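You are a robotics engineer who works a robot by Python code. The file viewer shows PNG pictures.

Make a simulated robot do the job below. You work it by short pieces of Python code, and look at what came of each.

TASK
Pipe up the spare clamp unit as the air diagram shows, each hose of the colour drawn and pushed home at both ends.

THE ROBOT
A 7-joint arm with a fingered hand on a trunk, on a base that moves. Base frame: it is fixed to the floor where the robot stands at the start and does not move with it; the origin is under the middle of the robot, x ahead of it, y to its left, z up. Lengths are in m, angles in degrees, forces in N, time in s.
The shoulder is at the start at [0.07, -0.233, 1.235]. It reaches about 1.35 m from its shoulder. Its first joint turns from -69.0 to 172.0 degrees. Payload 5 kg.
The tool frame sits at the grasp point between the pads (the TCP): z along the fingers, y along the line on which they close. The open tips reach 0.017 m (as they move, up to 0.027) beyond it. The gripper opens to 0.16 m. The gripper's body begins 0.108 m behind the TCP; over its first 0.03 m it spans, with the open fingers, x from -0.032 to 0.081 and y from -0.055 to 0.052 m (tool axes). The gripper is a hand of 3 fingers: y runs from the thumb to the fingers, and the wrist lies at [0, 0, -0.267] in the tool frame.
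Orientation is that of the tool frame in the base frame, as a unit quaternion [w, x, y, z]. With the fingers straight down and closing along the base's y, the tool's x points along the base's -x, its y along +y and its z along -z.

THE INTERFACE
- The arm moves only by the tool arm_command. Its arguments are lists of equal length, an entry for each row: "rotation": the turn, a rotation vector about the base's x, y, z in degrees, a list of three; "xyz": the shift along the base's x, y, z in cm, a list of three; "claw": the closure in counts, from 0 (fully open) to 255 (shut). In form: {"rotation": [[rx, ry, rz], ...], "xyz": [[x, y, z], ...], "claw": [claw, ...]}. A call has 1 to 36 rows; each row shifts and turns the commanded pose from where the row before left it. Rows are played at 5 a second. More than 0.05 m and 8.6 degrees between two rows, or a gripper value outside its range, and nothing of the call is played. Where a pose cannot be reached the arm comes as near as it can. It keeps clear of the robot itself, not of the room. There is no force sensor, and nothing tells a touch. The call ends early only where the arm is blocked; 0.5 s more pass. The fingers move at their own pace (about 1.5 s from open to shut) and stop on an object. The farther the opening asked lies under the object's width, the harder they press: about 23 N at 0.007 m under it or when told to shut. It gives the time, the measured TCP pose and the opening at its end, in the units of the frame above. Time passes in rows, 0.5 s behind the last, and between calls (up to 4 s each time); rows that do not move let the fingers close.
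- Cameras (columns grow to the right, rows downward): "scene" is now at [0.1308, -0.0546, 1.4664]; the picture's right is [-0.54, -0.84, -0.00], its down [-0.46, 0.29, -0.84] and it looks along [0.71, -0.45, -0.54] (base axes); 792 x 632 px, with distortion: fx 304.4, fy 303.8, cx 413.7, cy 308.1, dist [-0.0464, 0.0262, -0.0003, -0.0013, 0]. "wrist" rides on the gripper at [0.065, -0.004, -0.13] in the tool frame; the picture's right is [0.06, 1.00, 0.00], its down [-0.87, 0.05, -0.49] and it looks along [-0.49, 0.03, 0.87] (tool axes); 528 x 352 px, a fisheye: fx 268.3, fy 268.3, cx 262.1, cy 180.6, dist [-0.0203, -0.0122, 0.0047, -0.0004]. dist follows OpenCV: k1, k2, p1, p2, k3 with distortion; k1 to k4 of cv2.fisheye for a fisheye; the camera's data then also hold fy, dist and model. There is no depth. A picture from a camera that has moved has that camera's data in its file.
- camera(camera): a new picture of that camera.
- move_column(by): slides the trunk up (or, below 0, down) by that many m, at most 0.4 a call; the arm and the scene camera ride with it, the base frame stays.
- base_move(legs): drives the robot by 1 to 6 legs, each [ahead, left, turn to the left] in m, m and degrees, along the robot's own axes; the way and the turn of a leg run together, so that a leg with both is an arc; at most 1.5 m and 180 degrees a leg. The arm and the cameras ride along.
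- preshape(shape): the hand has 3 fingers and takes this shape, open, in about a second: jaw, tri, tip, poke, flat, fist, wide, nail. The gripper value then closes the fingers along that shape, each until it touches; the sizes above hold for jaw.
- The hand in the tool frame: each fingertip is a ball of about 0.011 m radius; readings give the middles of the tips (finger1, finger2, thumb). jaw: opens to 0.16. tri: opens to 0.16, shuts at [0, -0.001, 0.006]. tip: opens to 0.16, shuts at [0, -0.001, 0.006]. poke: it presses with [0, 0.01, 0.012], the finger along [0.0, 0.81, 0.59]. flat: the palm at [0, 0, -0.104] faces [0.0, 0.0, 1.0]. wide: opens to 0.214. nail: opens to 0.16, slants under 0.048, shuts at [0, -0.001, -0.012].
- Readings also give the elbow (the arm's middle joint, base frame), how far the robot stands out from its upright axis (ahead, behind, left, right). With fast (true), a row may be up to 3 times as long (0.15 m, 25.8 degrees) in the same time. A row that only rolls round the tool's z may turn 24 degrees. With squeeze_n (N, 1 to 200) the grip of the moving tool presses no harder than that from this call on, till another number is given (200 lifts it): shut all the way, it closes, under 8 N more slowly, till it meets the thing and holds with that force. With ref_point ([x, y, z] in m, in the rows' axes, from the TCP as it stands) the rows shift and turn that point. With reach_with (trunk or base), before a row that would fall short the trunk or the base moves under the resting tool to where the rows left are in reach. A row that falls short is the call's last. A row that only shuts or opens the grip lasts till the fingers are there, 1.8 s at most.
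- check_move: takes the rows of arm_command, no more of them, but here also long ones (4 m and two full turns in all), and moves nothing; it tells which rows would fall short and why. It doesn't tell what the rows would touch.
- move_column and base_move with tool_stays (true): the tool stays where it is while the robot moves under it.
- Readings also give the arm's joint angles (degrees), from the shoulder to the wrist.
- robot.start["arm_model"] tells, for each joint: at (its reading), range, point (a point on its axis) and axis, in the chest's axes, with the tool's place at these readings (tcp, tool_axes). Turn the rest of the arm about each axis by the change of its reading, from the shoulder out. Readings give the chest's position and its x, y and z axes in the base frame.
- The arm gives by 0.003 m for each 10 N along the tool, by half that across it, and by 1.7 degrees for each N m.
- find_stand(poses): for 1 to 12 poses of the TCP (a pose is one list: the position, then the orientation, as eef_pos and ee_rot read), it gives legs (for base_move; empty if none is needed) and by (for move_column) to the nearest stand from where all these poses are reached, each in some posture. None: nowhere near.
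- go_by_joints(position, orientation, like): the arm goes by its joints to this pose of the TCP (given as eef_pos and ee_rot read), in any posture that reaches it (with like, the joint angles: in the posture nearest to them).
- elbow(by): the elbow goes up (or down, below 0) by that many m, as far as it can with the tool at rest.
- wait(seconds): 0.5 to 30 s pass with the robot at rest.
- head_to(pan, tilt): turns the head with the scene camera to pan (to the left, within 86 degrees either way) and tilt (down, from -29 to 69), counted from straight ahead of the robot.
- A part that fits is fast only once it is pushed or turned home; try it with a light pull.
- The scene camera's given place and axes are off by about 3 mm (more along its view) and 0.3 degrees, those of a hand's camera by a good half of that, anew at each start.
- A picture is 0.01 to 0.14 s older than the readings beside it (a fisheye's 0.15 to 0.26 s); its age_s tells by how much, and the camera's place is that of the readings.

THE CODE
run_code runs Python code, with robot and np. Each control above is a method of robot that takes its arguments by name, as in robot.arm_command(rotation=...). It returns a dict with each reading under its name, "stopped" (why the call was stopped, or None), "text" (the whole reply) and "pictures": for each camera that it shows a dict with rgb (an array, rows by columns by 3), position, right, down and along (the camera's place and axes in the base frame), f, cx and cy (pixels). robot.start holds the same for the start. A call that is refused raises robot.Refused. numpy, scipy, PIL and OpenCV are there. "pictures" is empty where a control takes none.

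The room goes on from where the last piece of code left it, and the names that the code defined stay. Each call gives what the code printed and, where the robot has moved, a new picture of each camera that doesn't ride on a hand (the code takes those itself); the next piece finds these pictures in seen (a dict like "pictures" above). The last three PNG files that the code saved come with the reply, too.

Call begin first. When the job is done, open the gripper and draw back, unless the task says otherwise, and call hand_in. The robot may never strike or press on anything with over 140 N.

Request:
begin()

```text
The code runs in /workdir/runs/start0.
time: 0.0
eef_pos: [0.6496, -0.2456, 1.1024]
ee_rot: [-0.002, -0.001, 1.0, 0.0]
gripper_width: 0.16
shape: jaw
fingertips: [[0.0145, 0.0896, 0.0067], [-0.0151, 0.0891, 0.0071], [0.0003, -0.092, 0.005]]
joint angles: [127.8, 44.7, -110.8, 118.6, -83.7, 26.0, 70.4]
elbow: [0.4118, -0.6025, 1.4838]
trunk travel left (down, up): [-0.625, 0.315]
robot x, y, heading: [-0.0027, -0.0042, 0.1]
stands out: [0.71, 0.28, 0.28, 0.701]
chest position: [0.0048, -0.0045, 1.2338]
chest axes: [[1.0, 0.0, -0.0039], [0.0, 1.0, 0.0042], [0.0039, -0.0042, 1.0]]
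head pan, tilt: [-32.8, 32.5]
at 0 s; pictures: scene
```

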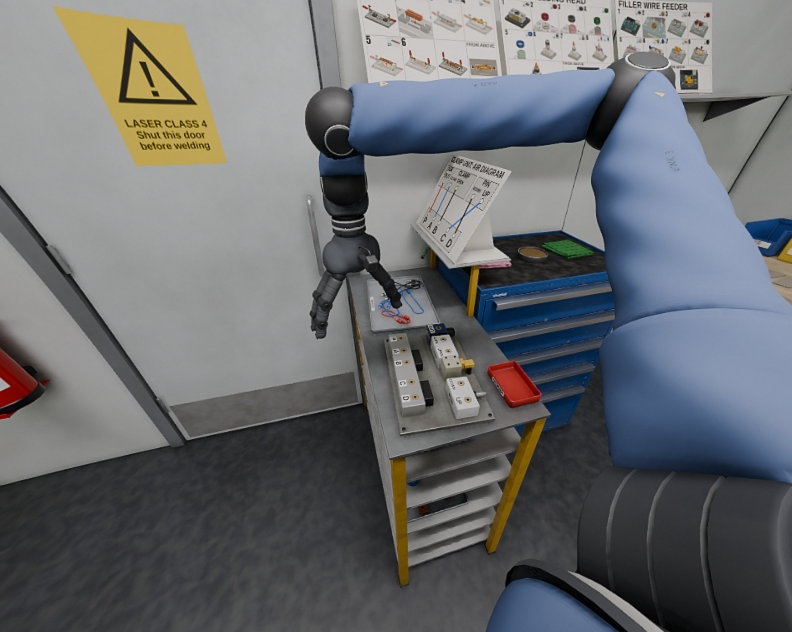

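```python
from PIL import Image
import cv2
print(robot.start.keys())
print(robot.start['arm_model'])
r=robot.camera(camera='wrist')
print(r['text'])
p=r['pictures']['wrist']
print({k:v for k,v in p.items() if k!='rgb'})
Image.fromarray(p['rgb']).resize((1056,704),Image.LANCZOS).save('w.png')
s=robot.camera(camera='scene')['pictures']['scene']
print({k:v for k,v in s.items() if k!='rgb'})
Image.fromarray(s['rgb'][130:450,320:600]).resize((1120,1280),Image.LANCZOS).save('s.png')
```

```text
dict_keys(['stopped', 'text', 'time', 'eef_pos', 'ee_rot', 'gripper_width', 'shape', 'fingertips', 'joint angles', 'elbow', 'trunk travel left (down, up)', 'robot x, y, heading', 'stands out', 'chest position', 'chest axes', 'head pan, tilt', 'pictures', 'arm_model'])
{'at': [127.81, 44.73, -110.79, 118.57, -83.72, 25.96, 70.4], 'range': [[-66.0, 170.0], [-23.0, 147.0], [-147.0, 147.0], [2.0, 144.0], [-84.0, 84.0], [-115.0, 115.0], [-172.0, 172.0]], 'point': [[0.0652, -0.1401, 0.0014], [0.0652, -0.228, 0.0018], [0.1594, -0.3463, 0.076], [0.4072, -0.5972, 0.2538], [0.6, -0.2184, 0.2271], [0.6395, -0.2329, 0.1427], [0.6398, -0.2334, 0.0877]], 'axis': [[0.0, -1.0, 0.0042], [0.6161, -0.0033, -0.7877], [0.5596, -0.702, 0.4406], [-0.3791, 0.2559, 0.8892], [0.8439, -0.2986, 0.4457], [0.3359, 0.9419, -0.0049], [0.0068, -0.0076, -0.9999]], 'slides': [False, False, False, False, False, False, False], 'tcp': [0.6413, -0.235, -0.124], 'tool_axes': [[-1.0, 0.0003, -0.0068], [0.0004, 1.0, -0.0076], [0.0068, -0.0076, -0.9999]]}
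taken
{'position': array([ 0.5848, -0.2495,  1.2338]), 'right': array([-0.0604,  0.9982,  0.0011]), 'down': array([0.8701, 0.0522, 0.4901]), 'along': array([ 0.4892,  0.0305, -0.8716]), 'f': 268.3, 'cx': 262.1, 'cy': 180.6, 'fy': 268.3, 'dist': array([-0.0203, -0.0122,  0.0047, -0.0004]), 'model': 'fisheye', 'age_s': 0.257}
{'position': array([ 0.1308, -0.0546,  1.4664]), 'right': array([-0.5417, -0.8406, -0.0014]), 'down': array([-0.4555,  0.2949, -0.84  ]), 'along': array([ 0.7065, -0.4543, -0.5426]), 'f': 304.4, 'cx': 413.7, 'cy': 308.1, 'fy': 303.8, 'dist': array([-0.0464,  0.0262, -0.0003, -0.0013,  0.    ]), 'model': 'radial', 'age_s': 0.028}
at 0 s; pictures: w.png, s.png
```

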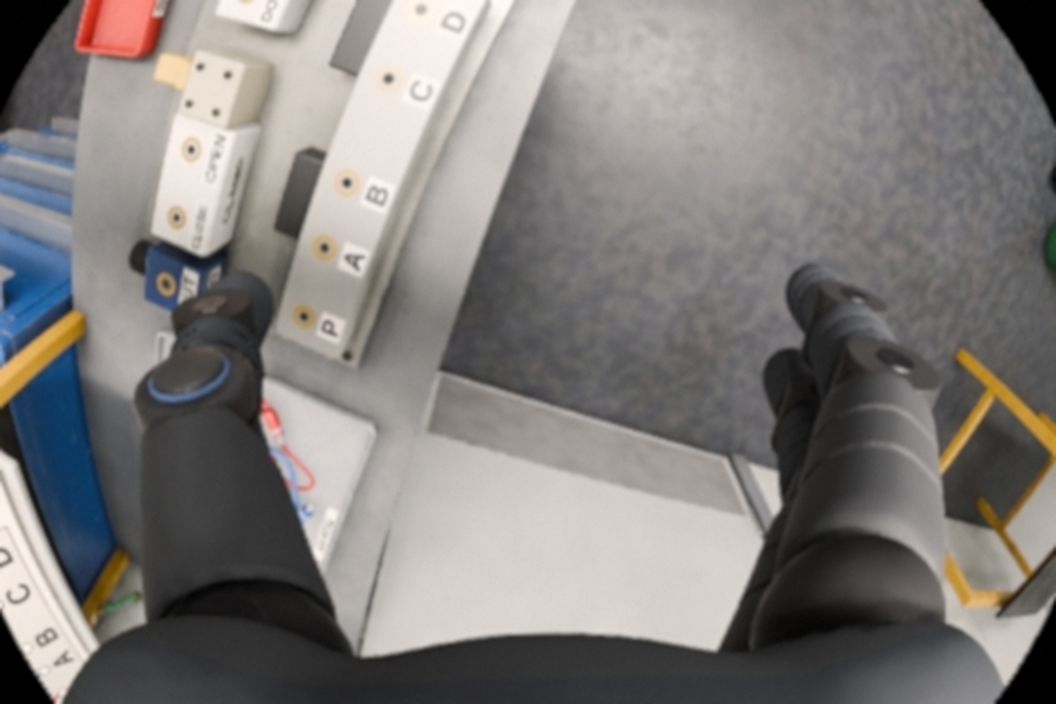

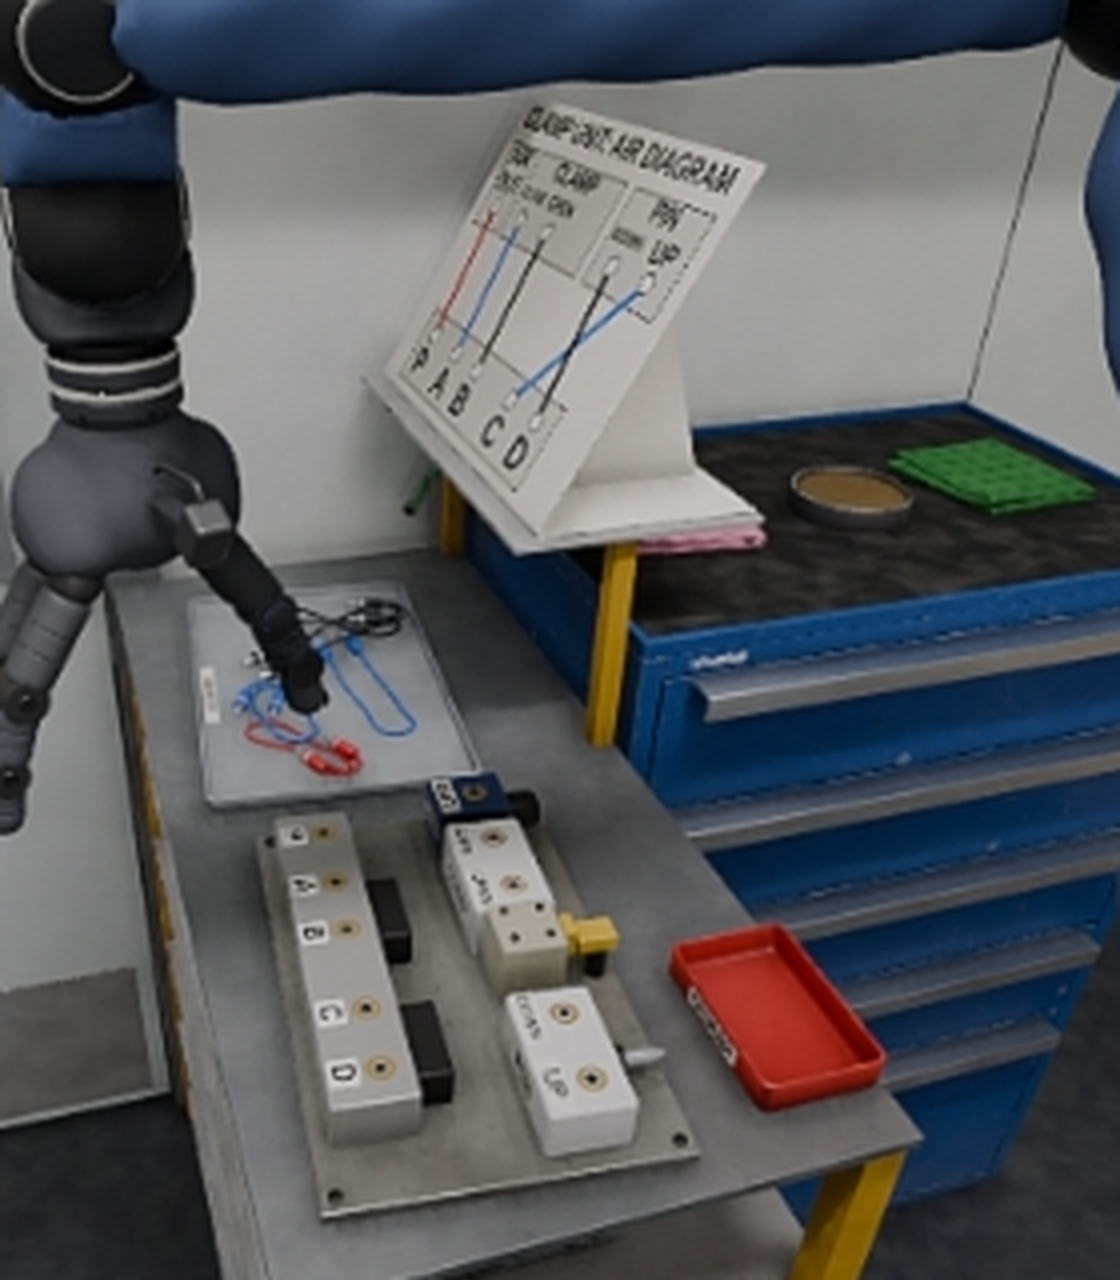

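```python
import numpy as np, cv2, pickle
from scipy.spatial.transform import Rotation as Rot
np.set_printoptions(precision=4,suppress=True,linewidth=150)
def Rc(p): return np.stack([p['right'],p['down'],p['along']],1)
def Kc(p): return np.array([[p['f'],0,p['cx']],[0,p['fy'],p['cy']],[0,0,1.]])
def ray(p,uv):
    uv=np.array(uv,float).reshape(-1,1,2)
    if p['model']=='fisheye':
        x=(uv[:,0,0]-p['cx'])/p['f']; y=(uv[:,0,1]-p['cy'])/p['fy']
        td=np.hypot(x,y); t=td.copy(); k=p['dist']
        for _ in range(20):
            t=td/(1+k[0]*t**2+k[1]*t**4+k[2]*t**6+k[3]*t**8)
        s=np.sin(t)/np.maximum(td,1e-9)
        d=np.stack([x*s,y*s,np.cos(t)],1)
    else:
        n=cv2.undistortPointsIter(uv,Kc(p),np.array(p['dist']),None,None,(cv2.TERM_CRITERIA_COUNT,30,0))[:,0]
        d=np.c_[n,np.ones(len(n))]
    d=d@Rc(p).T
    d/=np.linalg.norm(d,axis=1)[:,None]
    return d if len(d)>1 else d[0]
def proj(p,X):
    X=np.array(X,float); one=X.ndim==1; X=X.reshape(-1,3)
    c=(X-p['position'])@Rc(p); k=p['dist']
    if p['model']=='fisheye':
        r=np.hypot(c[:,0],c[:,1]); t=np.arctan2(r,c[:,2])
        td=t*(1+k[0]*t**2+k[1]*t**4+k[2]*t**6+k[3]*t**8)
        s=td/np.maximum(r,1e-12)
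        uv=np.c_[c[:,0]*s*p['f']+p['cx'],c[:,1]*s*p['fy']+p['cy']]
    else:
        x=c[:,0]/c[:,2];y=c[:,1]/c[:,2];r2=x*x+y*y
        f=1+k[0]*r2+k[1]*r2**2+k[4]*r2**3
        xd=x*f+2*k[2]*x*y+k[3]*(r2+2*x*x); yd=y*f+k[2]*(r2+2*y*y)+2*k[3]*x*y
        uv=np.c_[xd*p['f']+p['cx'],yd*p['fy']+p['cy']]
    return uv[0] if one else uv
def onz(p,uv,z):
    d=ray(p,uv); d=d.reshape(-1,3)
    X=p['position']+d*((z-p['position'][2])/d[:,2])[:,None]
    return X if len(X)>1 else X[0]
def tri(obs):
    A=np.zeros((3,3));b=np.zeros(3)
    for p,uv in obs:
        d=ray(p,uv);M=np.eye(3)-np.outer(d,d);A+=M;b+=M@p['position']
    X=np.linalg.solve(A,b)
    return X,[np.round(proj(p,X)-uv,1) for p,uv in obs]
w0=p; s0=s
def sc(u,v): return (320+(u+.5)/4-.5,130+(v+.5)/4-.5)
def wc(u,v): return ((u+.5)/2-.5,(v+.5)/2-.5)
pts={'P':((322,832),(304,316)),'A':((335,882),(324,247)),'B':((346,929),(346,182)),'C':((366,1008),(388,78)),'OUT':((476,793),(166,284)),'CLOSE':((492,837),(177,217)),'OPEN':((513,883),(191,149))}
for k,(a,b) in pts.items():
    print(k,tri([(s0,sc(*a)),(w0,wc(*b))]))
```

```text
P (array([ 0.736 , -0.3947,  0.9159]), [array([-0.6,  0.3]), array([-1.4, -0.2])])
A (array([ 0.6869, -0.376 ,  0.9128]), [array([-0.7,  0.3]), array([-1.4, -0.2])])
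B (array([ 0.644 , -0.3587,  0.9113]), [array([-0.6,  0.2]), array([-1.3, -0.3])])
C (array([ 0.5786, -0.3325,  0.9099]), [array([-0.8,  0.3]), array([-1.6, -0.4])])
OUT (array([ 0.7145, -0.5172,  0.9131]), [array([-0.7,  0.8]), array([-1.9,  0.5])])
CLOSE (array([ 0.6612, -0.4916,  0.9177]), [array([-0.7,  0.7]), array([-1.9,  0.3])])
OPEN (array([ 0.6137, -0.4732,  0.9175]), [array([-0.8,  0.8]), array([-2.1,  0.2])])
at 0 s; pictures: none, as the robot has not moved
```

```python
ims=[]
views={}
for pan,tilt in [(0,35),(50,35),(-30,15)]:
    r=robot.head_to(pan=pan,tilt=tilt)
    s=robot.camera(camera='scene')['pictures']['scene']
    views[(pan,tilt)]=s
    Image.fromarray(s['rgb']).save(f'h{pan}.png')
print(r['text'])
```

```text
time: 4.9
eef_pos: [0.65, -0.2456, 1.1025]
ee_rot: [-0.002, -0.001, 1.0, 0.001]
gripper_width: 0.16
shape: jaw
fingertips: [[0.0145, 0.0896, 0.0067], [-0.0151, 0.0891, 0.0071], [0.0003, -0.092, 0.005]]
joint angles: [127.8, 44.7, -110.8, 118.5, -83.7, 26.0, 70.3]
elbow: [0.4104, -0.6021, 1.4846]
trunk travel left (down, up): [-0.625, 0.315]
robot x, y, heading: [-0.0027, -0.0042, 0.1]
stands out: [0.711, 0.28, 0.28, 0.701]
chest position: [0.0048, -0.0045, 1.2338]
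chest axes: [[1.0, 0.0, -0.0039], [0.0, 1.0, 0.0042], [0.0039, -0.0042, 1.0]]
head pan, tilt: [-29.9, 15.1]
at 5 s; pictures: scene, h0.png, h50.png, h-30.png
```

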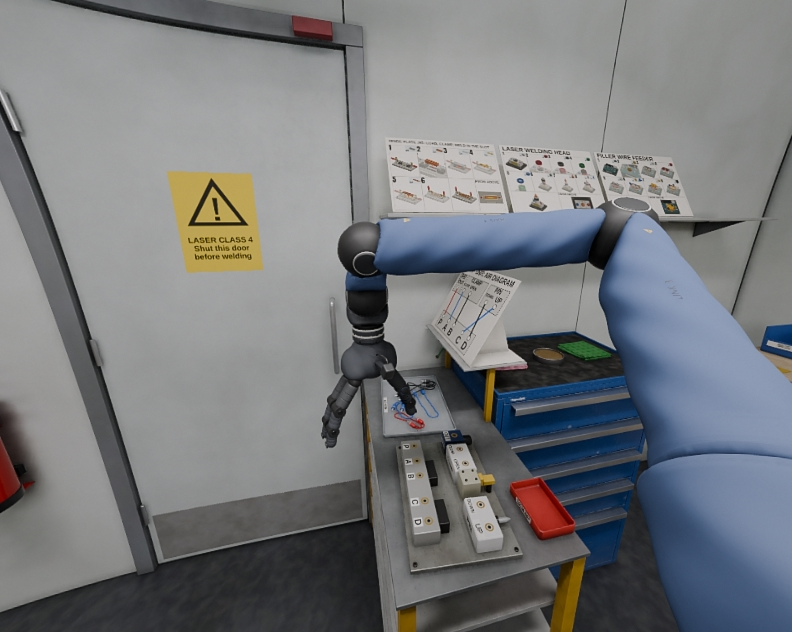

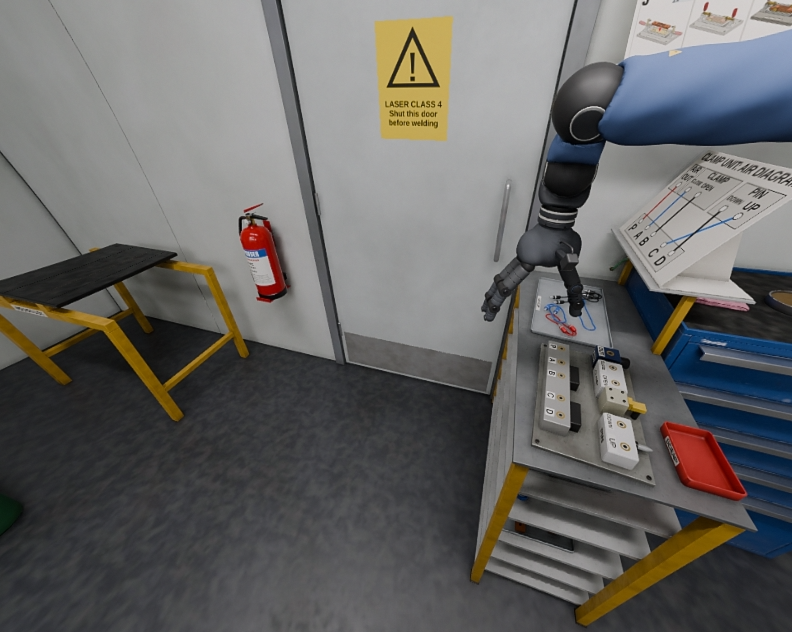

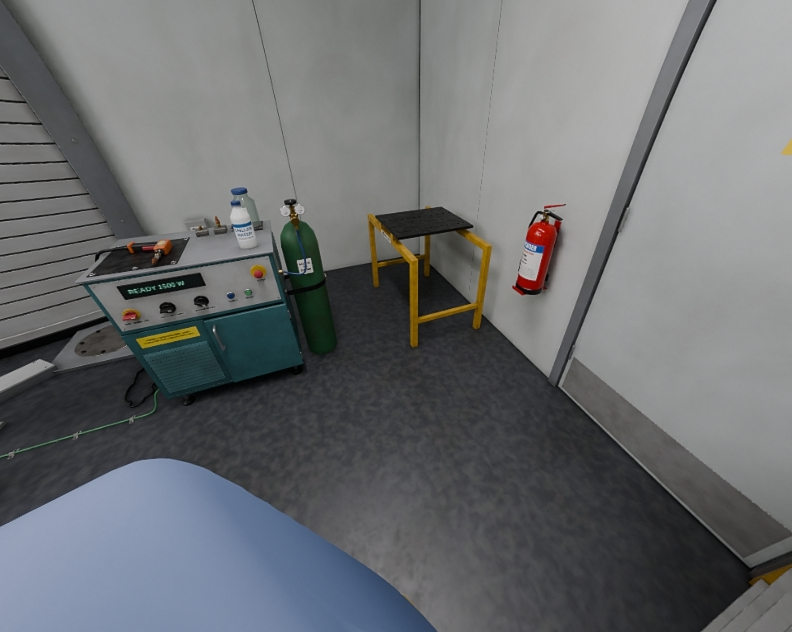

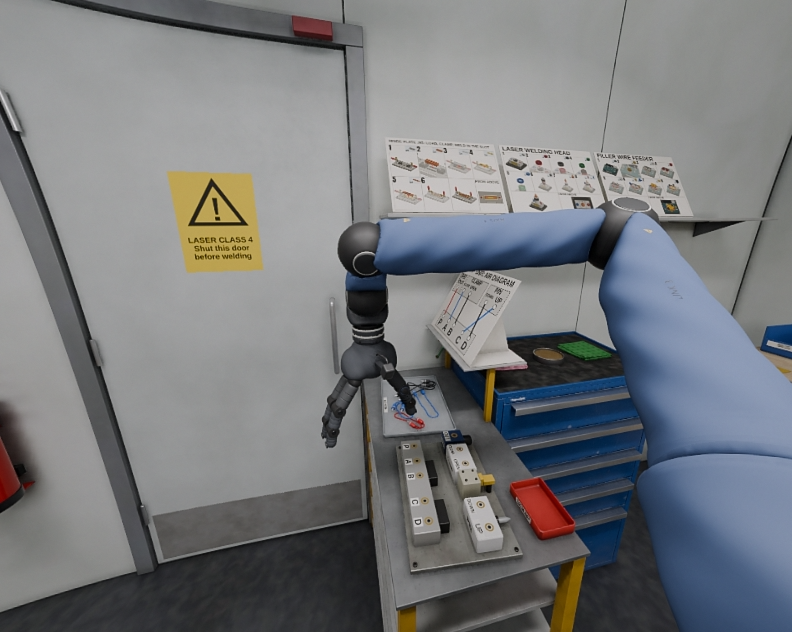

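```python
a=np.radians(-21.5)
U=np.array([np.cos(a),np.sin(a),0]); V=np.array([-np.sin(a),np.cos(a),0])
def uvz(X): X=np.array(X); return np.array([X@U,X@V,X[...,2]]).T
h=views[(0,35)]
print('floor', [uvz(onz(h,q,0)) for q in [(476,581),(581,622),(490,395),(343,363),(245,357),(178,419)]])
print('floor s0', [uvz(onz(s0,q,0)) for q in [(404,585),(491,552),(362,405),(186,442)]])
for z in (0.84,0.86,0.88):
    print(z,'top',[uvz(onz(s0,q,z)) for q in [(388,458),(550,415),(347,276),(431,267),(470,316),(372,331),(440,323),(367,279),(420,276)]])
print('plate corner',tri([(s0,sc(270,842)),(w0,wc(347,355))]))
print('tray corner',tri([(s0,sc(210,803)),(w0,wc(374,428))]))
print('post',tri([(s0,sc(601,742)),(w0,wc(78,325))]))
for k,(a_,b) in pts.items(): print(k,uvz(tri([(s0,sc(*a_)),(w0,wc(*b))])[0]))
```

```text
floor [array([ 0.5153, -0.0468,  0.    ]), array([ 0.5449, -0.3989,  0.    ]), array([1.3933, 0.058 , 0.    ]), array([1.3057, 1.0189, 0.    ]), array([1.1058, 1.6802, 0.    ]), array([0.5914, 1.6445, 0.    ])]
floor s0 [array([ 0.5121, -0.0393,  0.    ]), array([ 0.5421, -0.3968,  0.    ]), array([1.3821, 0.0658, 0.    ]), array([1.3129, 1.0039, 0.    ])]
0.84 top [array([ 0.5166, -0.0204,  0.84  ]), array([ 0.5466, -0.4272,  0.84  ]), array([1.4172, 0.0526, 0.84  ]), array([ 1.4338, -0.3448,  0.84  ]), array([ 0.9998, -0.383 ,  0.84  ]), array([ 0.9799, -0.0248,  0.84  ]), array([ 0.9793, -0.2638,  0.84  ]), array([ 1.369 , -0.0347,  0.84  ]), array([ 1.3508, -0.2726,  0.84  ])]
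0.86 top [array([ 0.5046, -0.0198,  0.86  ]), array([ 0.5336, -0.4137,  0.86  ]), array([1.3765, 0.0508, 0.86  ]), array([ 1.3925, -0.3339,  0.86  ]), array([ 0.9724, -0.3709,  0.86  ]), array([ 0.9531, -0.0241,  0.86  ]), array([ 0.9525, -0.2555,  0.86  ]), array([ 1.3299, -0.0337,  0.86  ]), array([ 1.3122, -0.264 ,  0.86  ])]
0.88 top [array([ 0.4926, -0.0193,  0.88  ]), array([ 0.5207, -0.4001,  0.88  ]), array([1.3357, 0.049 , 0.88  ]), array([ 1.3512, -0.3229,  0.88  ]), array([ 0.945 , -0.3588,  0.88  ]), array([ 0.9263, -0.0234,  0.88  ]), array([ 0.9258, -0.2472,  0.88  ]), array([ 1.2907, -0.0327,  0.88  ]), array([ 1.2736, -0.2554,  0.88  ])]
plate corner (array([ 0.7837, -0.3766,  0.8828]), [array([-0.5,  0.1]), array([-0.9, -0.2])])
tray corner (array([ 0.8511, -0.3597,  0.8844]), [array([-0.4,  0. ]), array([-0.6, -0.3])])
post (array([ 0.7851, -0.7166,  0.8483]), [array([-0.1,  0.1]), array([-0.2,  0.1])])
P [ 0.8294 -0.0975  0.9159]
A [ 0.7769 -0.0981  0.9128]
B [ 0.7306 -0.0977  0.9113]
C [ 0.6602 -0.0973  0.9099]
OUT [ 0.8543 -0.2193  0.9131]
CLOSE [ 0.7954 -0.2151  0.9177]
OPEN [ 0.7444 -0.2153  0.9175]
at 5 s; pictures: none, as the robot has not moved
```

```python
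ST={'claw':0}
def q2R(q): return Rot.from_quat([q[1],q[2],q[3],q[0]]).as_matrix()
def R2q(R):
    x,y,z,w=Rot.from_matrix(R).as_quat(); return [w,x,y,z]
def upd(r):
    ST['r']=r; ST['p']=np.array(r['eef_pos']); ST['R']=q2R(r['ee_rot']); ST['w']=r['gripper_width']
    if r.get('stopped'): print('STOPPED:',r['stopped'])
    return r
def state(): return upd(robot.wait(seconds=0.5))
def rows_to(p,R,step=0.03,astep=6,p0=None,R0=None):
    p0=ST['p'] if p0 is None else p0; R0=ST['R'] if R0 is None else R0
    dp=np.array(p)-p0; rv=np.degrees(Rot.from_matrix(R@R0.T).as_rotvec())
    n=int(max(1,np.ceil(np.linalg.norm(dp)/step),np.ceil(np.linalg.norm(rv)/astep)))
    return [list(map(float,rv/n))]*n,[list(map(float,dp*100/n))]*n
def check(p,R):
    ro,xy=rows_to(p,R,0.05,8)
    return robot.check_move(rotation=ro,xyz=xy,claw=[ST['claw']]*len(ro))['text']
def move(p=None,R=None,step=0.03,astep=6,claw=None,**kw):
    p=ST['p'] if p is None else np.array(p,float); R=ST['R'] if R is None else R
    if claw is not None: ST['claw']=int(claw)
    ro,xy=rows_to(p,R,step,astep)
    for i in range(0,len(ro),36):
        r=upd(robot.arm_command(rotation=ro[i:i+36],xyz=xy[i:i+36],claw=[ST['claw']]*len(ro[i:i+36]),**kw))
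        if r.get('stopped'): break
    e=ST['p']-p; ea=np.degrees(Rot.from_matrix(ST['R']@R.T).magnitude())
    print('at',ST['p'],'err mm',np.round(e*1000,1),'deg %.1f'%ea,'w',ST['w'],'J',r['joint angles'])
    return r
def cam(n): return robot.camera(camera=n)['pictures'][n]
def save(p,name,box=None,k=2):
    im=p['rgb'] if isinstance(p,dict) else p
    if box: im=im[max(box[1],0):box[3],max(box[0],0):box[2]]
    Image.fromarray(im).resize((int(im.shape[1]*k),int(im.shape[0]*k)),Image.BICUBIC).save(name)
def W(u,v,z): return u*U+v*V+np.array([0,0,z])
state()
print(check([0.45,-0.28,1.2],ST['R']))
r=move([0.45,-0.28,1.2]); print(r['text'])
```

```text
every row is in reach
fingertips at the last pose, as now bent (base frame): [[0.434, -0.188, 1.195], [0.464, -0.188, 1.195], [0.449, -0.37, 1.197]]
at [ 0.4474 -0.2768  1.2035] err mm [-2.6  3.2  3.5] deg 0.0 w 0.1601 J [157.2, 52.3, -118.9, 139.1, -79.6, 45.2, 80.5]
time: 8.2
eef_pos: [0.4474, -0.2768, 1.2035]
ee_rot: [-0.002, -0.001, 1.0, 0.001]
gripper_width: 0.1601
shape: jaw
fingertips: [[0.0149, 0.0901, 0.0054], [-0.0153, 0.0897, 0.0062], [0.0003, -0.092, 0.005]]
joint angles: [157.2, 52.3, -118.9, 139.1, -79.6, 45.2, 80.5]
elbow: [0.2289, -0.6597, 1.5688]
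joints allow a turn about the tool's z of: [90.0, -250.0]
trunk travel left (down, up): [-0.625, 0.315]
robot x, y, heading: [-0.0027, -0.0042, 0.1]
stands out: [0.507, 0.28, 0.28, 0.757]
chest position: [0.003, -0.0055, 1.2347]
chest axes: [[1.0, 0.0, -0.0023], [0.0, 1.0, 0.0044], [0.0023, -0.0044, 1.0]]
head pan, tilt: [-29.9, 15.1]
at 8 s; pictures: scene
```

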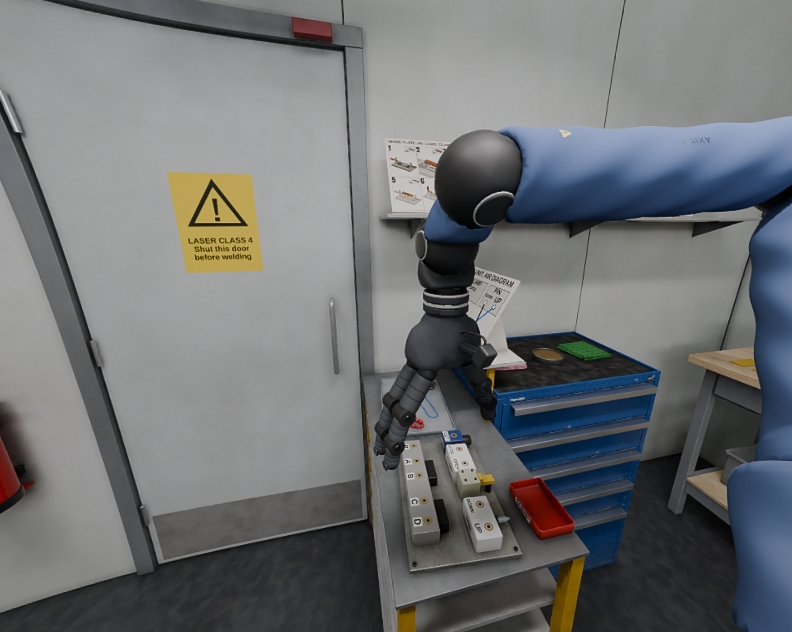

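```python
r=upd(robot.base_move(legs=[[0.2,0.38,0],[0.35,0,0],[0,0,-109]]))
print(r['text'])
r=robot.head_to(pan=25,tilt=40)
```

```text
time: 17.4
eef_pos: [0.12, 0.0587, 1.2045]
ee_rot: [0.001, 0.823, 0.569, 0.002]
gripper_width: 0.1601
shape: jaw
fingertips: [[0.0149, 0.0901, 0.0054], [-0.0153, 0.0897, 0.0062], [0.0003, -0.092, 0.005]]
joint angles: [157.1, 52.4, -118.9, 139.1, -79.5, 45.1, 80.5]
elbow: [-0.1616, 0.3944, 1.5691]
trunk travel left (down, up): [-0.625, 0.315]
robot x, y, heading: [0.5363, 0.3824, -110.6]
stands out: [0.507, 0.28, 0.28, 0.758]
chest position: [0.5298, 0.3788, 1.233]
chest axes: [[-0.3516, -0.9362, -0.0021], [0.9361, -0.3516, 0.0048], [-0.0052, -0.0002, 1.0]]
head pan, tilt: [-29.9, 15.1]
at 19 s; pictures: scene
```

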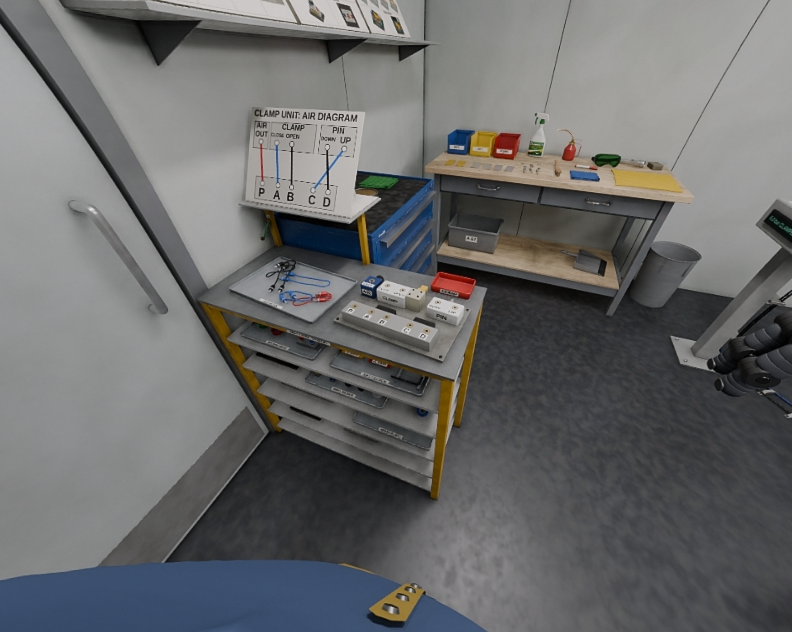

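```python
s1=seen['scene']
r=upd(robot.base_move(legs=[[0.08,0.56,0]]))
print(r['text'])
r=robot.head_to(pan=0,tilt=40)
s2=cam('scene')
save(s2,'s.png',(230,90,590,430),3.5)
```

```text
time: 22.7
eef_pos: [0.6208, -0.2161, 1.2048]
ee_rot: [-0.001, 0.821, 0.571, 0.001]
gripper_width: 0.1601
shape: jaw
fingertips: [[0.0149, 0.0901, 0.0054], [-0.0153, 0.0897, 0.0062], [0.0003, -0.092, 0.005]]
joint angles: [157.2, 52.3, -118.9, 139.1, -79.6, 45.2, 80.5]
elbow: [0.3385, 0.1208, 1.5692]
trunk travel left (down, up): [-0.625, 0.315]
robot x, y, heading: [1.0337, 0.1095, -110.4]
stands out: [0.507, 0.28, 0.28, 0.757]
chest position: [1.0295, 0.1062, 1.2342]
chest axes: [[-0.3463, -0.9381, -0.0025], [0.9381, -0.3463, 0.0041], [-0.0047, -0.0009, 1.0]]
head pan, tilt: [25.1, 39.9]
at 24 s; pictures: scene, s.png
```

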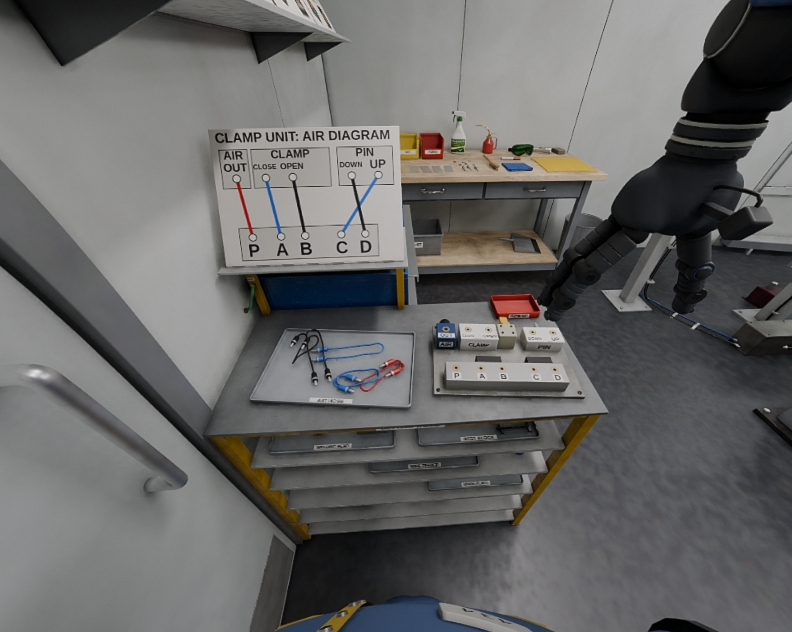

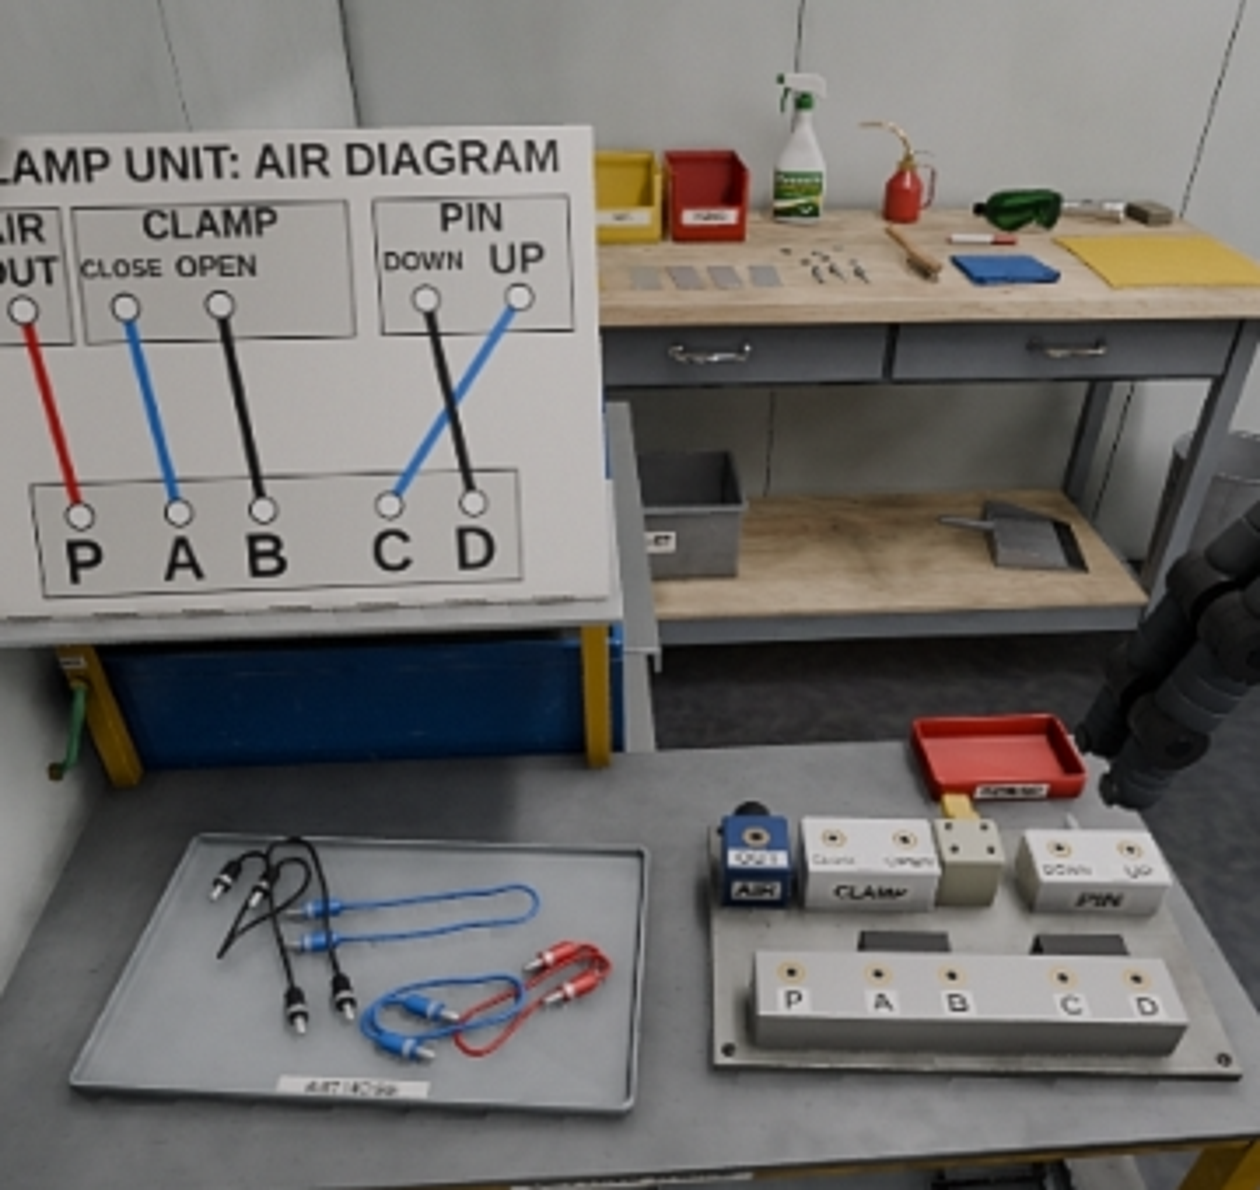

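```python
def T(obs):
    X,e=tri(obs); return uvz(X),e
print('shelf front right',T([(s2,(407,266)),(s1,(350,222)),(s0,(449,268))]))
print('shelf front left',T([(s2,(219,273)),(s1,(239,204))]))
print('card top right',T([(s2,(399,126)),(s1,(365,112)),(s0,(511,171))]))
print('card top left',T([(s2,(208,130)),(s1,(251,107)),(s0,(454,155))]))
print('table fr',T([(s2,(608,412)),(s1,(456,380)),(s0,(388,458))]))
print('table fl',T([(s2,(204,435)),(s1,(197,299))]))
print('tray fr',T([(s2,(411,407)),(s1,(312,322)),(s0,(372,331))]))
print('tray bl',T([(s2,(286,329)),(s1,(281,257))]))
print('wall shelf end',T([(s2,(350,41)),(s1,(438,43))]))
R0=np.stack([V,U,[0,0,-1]],1); print(np.linalg.det(R0))
print(check(W(1.08,-0.08,1.02),R0))
```

```text
shelf front right (array([ 0.9492, -0.2747,  1.0675]), [array([0.4, 0. ]), array([-0.5,  0.5]), array([ 0.4, -0.4])])
shelf front left (array([ 1.388 , -0.2381,  1.0687]), [array([-0. ,  0.1]), array([-0. , -0.1])])
card top right (array([ 0.9692, -0.4407,  1.335 ]), [array([ 0.1, -0.3]), array([-0.1,  0.2]), array([0.1, 0. ])])
card top left (array([ 1.3941, -0.4118,  1.3333]), [array([-0.8,  0.1]), array([1.1, 0.4]), array([-0.3, -0.4])])
table fr (array([ 0.5023, -0.0206,  0.8593]), [array([ 0.9, -0.4]), array([-1.6, -0.2]), array([0.5, 1.1])])
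table fl (array([1.3645, 0.0433, 0.855 ]), [array([ 0.4, -0.9]), array([-0.5,  0.4])])
tray fr (array([ 0.9358, -0.023 ,  0.8713]), [array([ 0., -1.]), array([-0.5,  0.2]), array([-0.2,  0.4])])
tray bl (array([ 1.293 , -0.2629,  0.8668]), [array([ 0. , -0.4]), array([-0.1,  0.3])])
wall shelf end (array([ 1.2976, -1.7679,  1.5253]), [array([-0.1, -0.4]), array([-0. ,  0.3])])
1.0
every row is in reach
fingertips at the last pose, as now bent (base frame): [[1.066, -0.489, 1.012], [1.055, -0.517, 1.012], [0.891, -0.437, 1.013]]
at 24 s; pictures: scene
```

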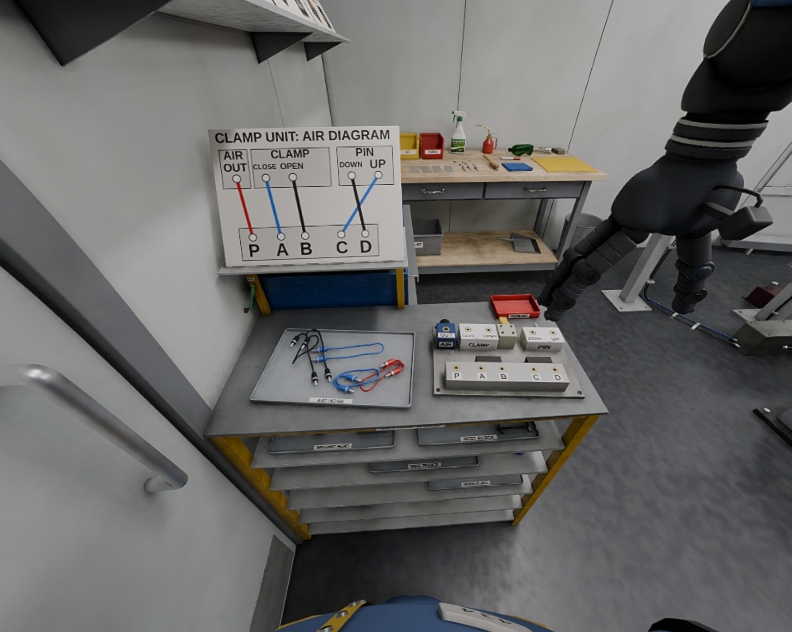

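```python
r=move(W(0.95,-0.03,1.12),R0)
r=move(W(1.08,-0.06,0.98),R0)
print(r['text'])
w1=cam('wrist'); save(w1,'w.png',k=2.5)
```

```text
at [ 0.8737 -0.3736  1.1204] err mm [0.8 2.5 0.4] deg 0.1 w 0.1601 J [137.7, 20.5, -109.1, 129.1, -60.0, 33.2, 111.3]
at [ 0.9825 -0.4534  0.975 ] err mm [-0.4 -1.8 -5. ] deg 0.1 w 0.1601 J [124.3, 4.0, -112.9, 118.5, -56.4, 20.7, 115.0]
time: 29.3
eef_pos: [0.9825, -0.4534, 0.975]
ee_rot: [0.0, 0.826, 0.563, 0.0]
gripper_width: 0.1601
shape: jaw
fingertips: [[0.0149, 0.0901, 0.0054], [-0.0153, 0.0897, 0.0062], [0.0003, -0.092, 0.005]]
joint angles: [124.3, 4.0, -112.9, 118.5, -56.4, 20.7, 115.0]
elbow: [0.6244, -0.3159, 1.5406]
joints allow a turn about the tool's z of: [60.0, -290.0]
trunk travel left (down, up): [-0.625, 0.315]
robot x, y, heading: [1.0335, 0.1096, -110.4]
stands out: [0.639, 0.28, 0.28, 0.335]
chest position: [1.0324, 0.1042, 1.2338]
chest axes: [[-0.3463, -0.9381, -0.0043], [0.9381, -0.3463, 0.0013], [-0.0027, -0.0035, 1.0]]
head pan, tilt: [-0.1, 39.9]
at 29 s; pictures: scene, w.png
```

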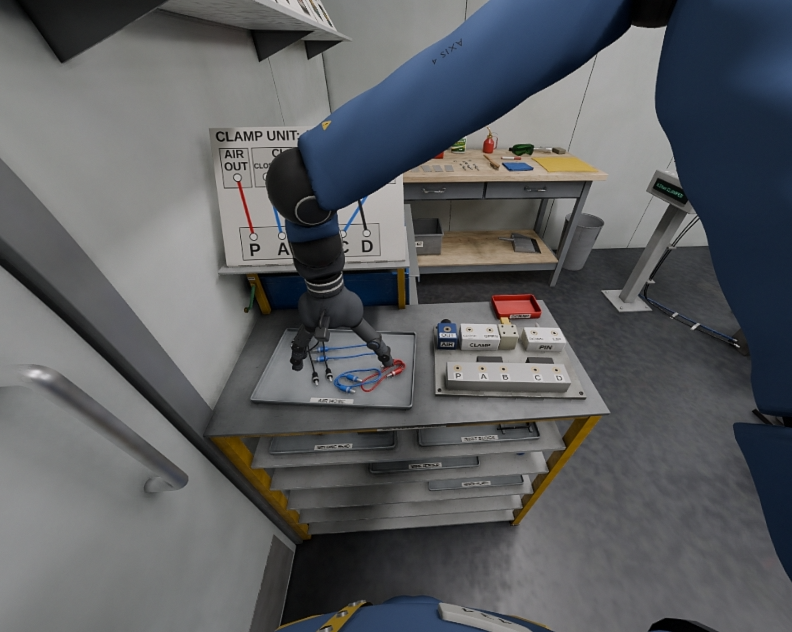

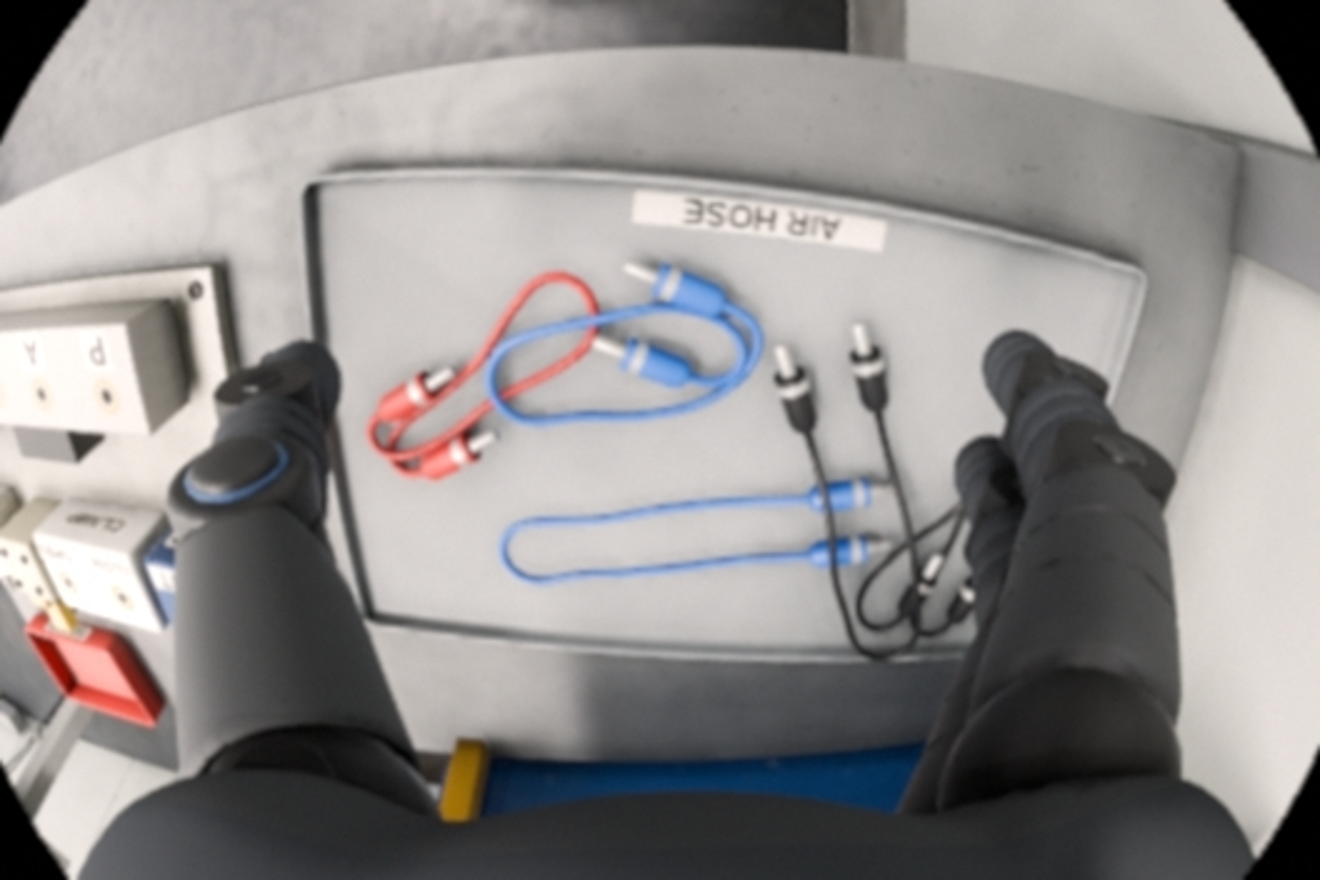

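```python
state(); print(ST['p'],uvz(ST['p']))
r=move(W(1.10,-0.08,0.905),R0)
state(); print(uvz(ST['p']))
w2=cam('wrist'); save(w2,'w2.png',k=2.5)
r=move(W(1.04,-0.10,0.905),R0)
state(); print(uvz(ST['p']))
w3=cam('wrist'); save(w3,'w3.png',k=2.5)
r=move(W(1.18,-0.13,0.92),R0)
state(); print(uvz(ST['p']))
w4=cam('wrist'); save(w4,'w4.png',k=2.5)
```

```text
[ 0.9824 -0.4533  0.9752] [ 1.0802 -0.0617  0.9752]
at [ 0.993  -0.4791  0.9072] err mm [-1.1 -1.5  2.2] deg 0.0 w 0.1601 J [119.3, 0.4, -117.0, 114.4, -54.4, 16.2, 113.4]
[ 1.0994 -0.0816  0.9074]
at [ 0.9308 -0.4749  0.903 ] err mm [-0.2 -0.7 -2. ] deg 0.0 w 0.1601 J [119.5, 6.0, -119.7, 117.4, -54.1, 14.6, 109.6]
[ 1.0403 -0.1007  0.9029]
at [ 1.0489 -0.5511  0.92  ] err mm [-1.3  2.3  0. ] deg 0.2 w 0.1601 J [118.5, -6.2, -116.4, 101.9, -55.9, 22.0, 109.2]
[ 1.1774 -0.1283  0.9203]
at 36 s; pictures: scene, w2.png, w3.png, w4.png
```

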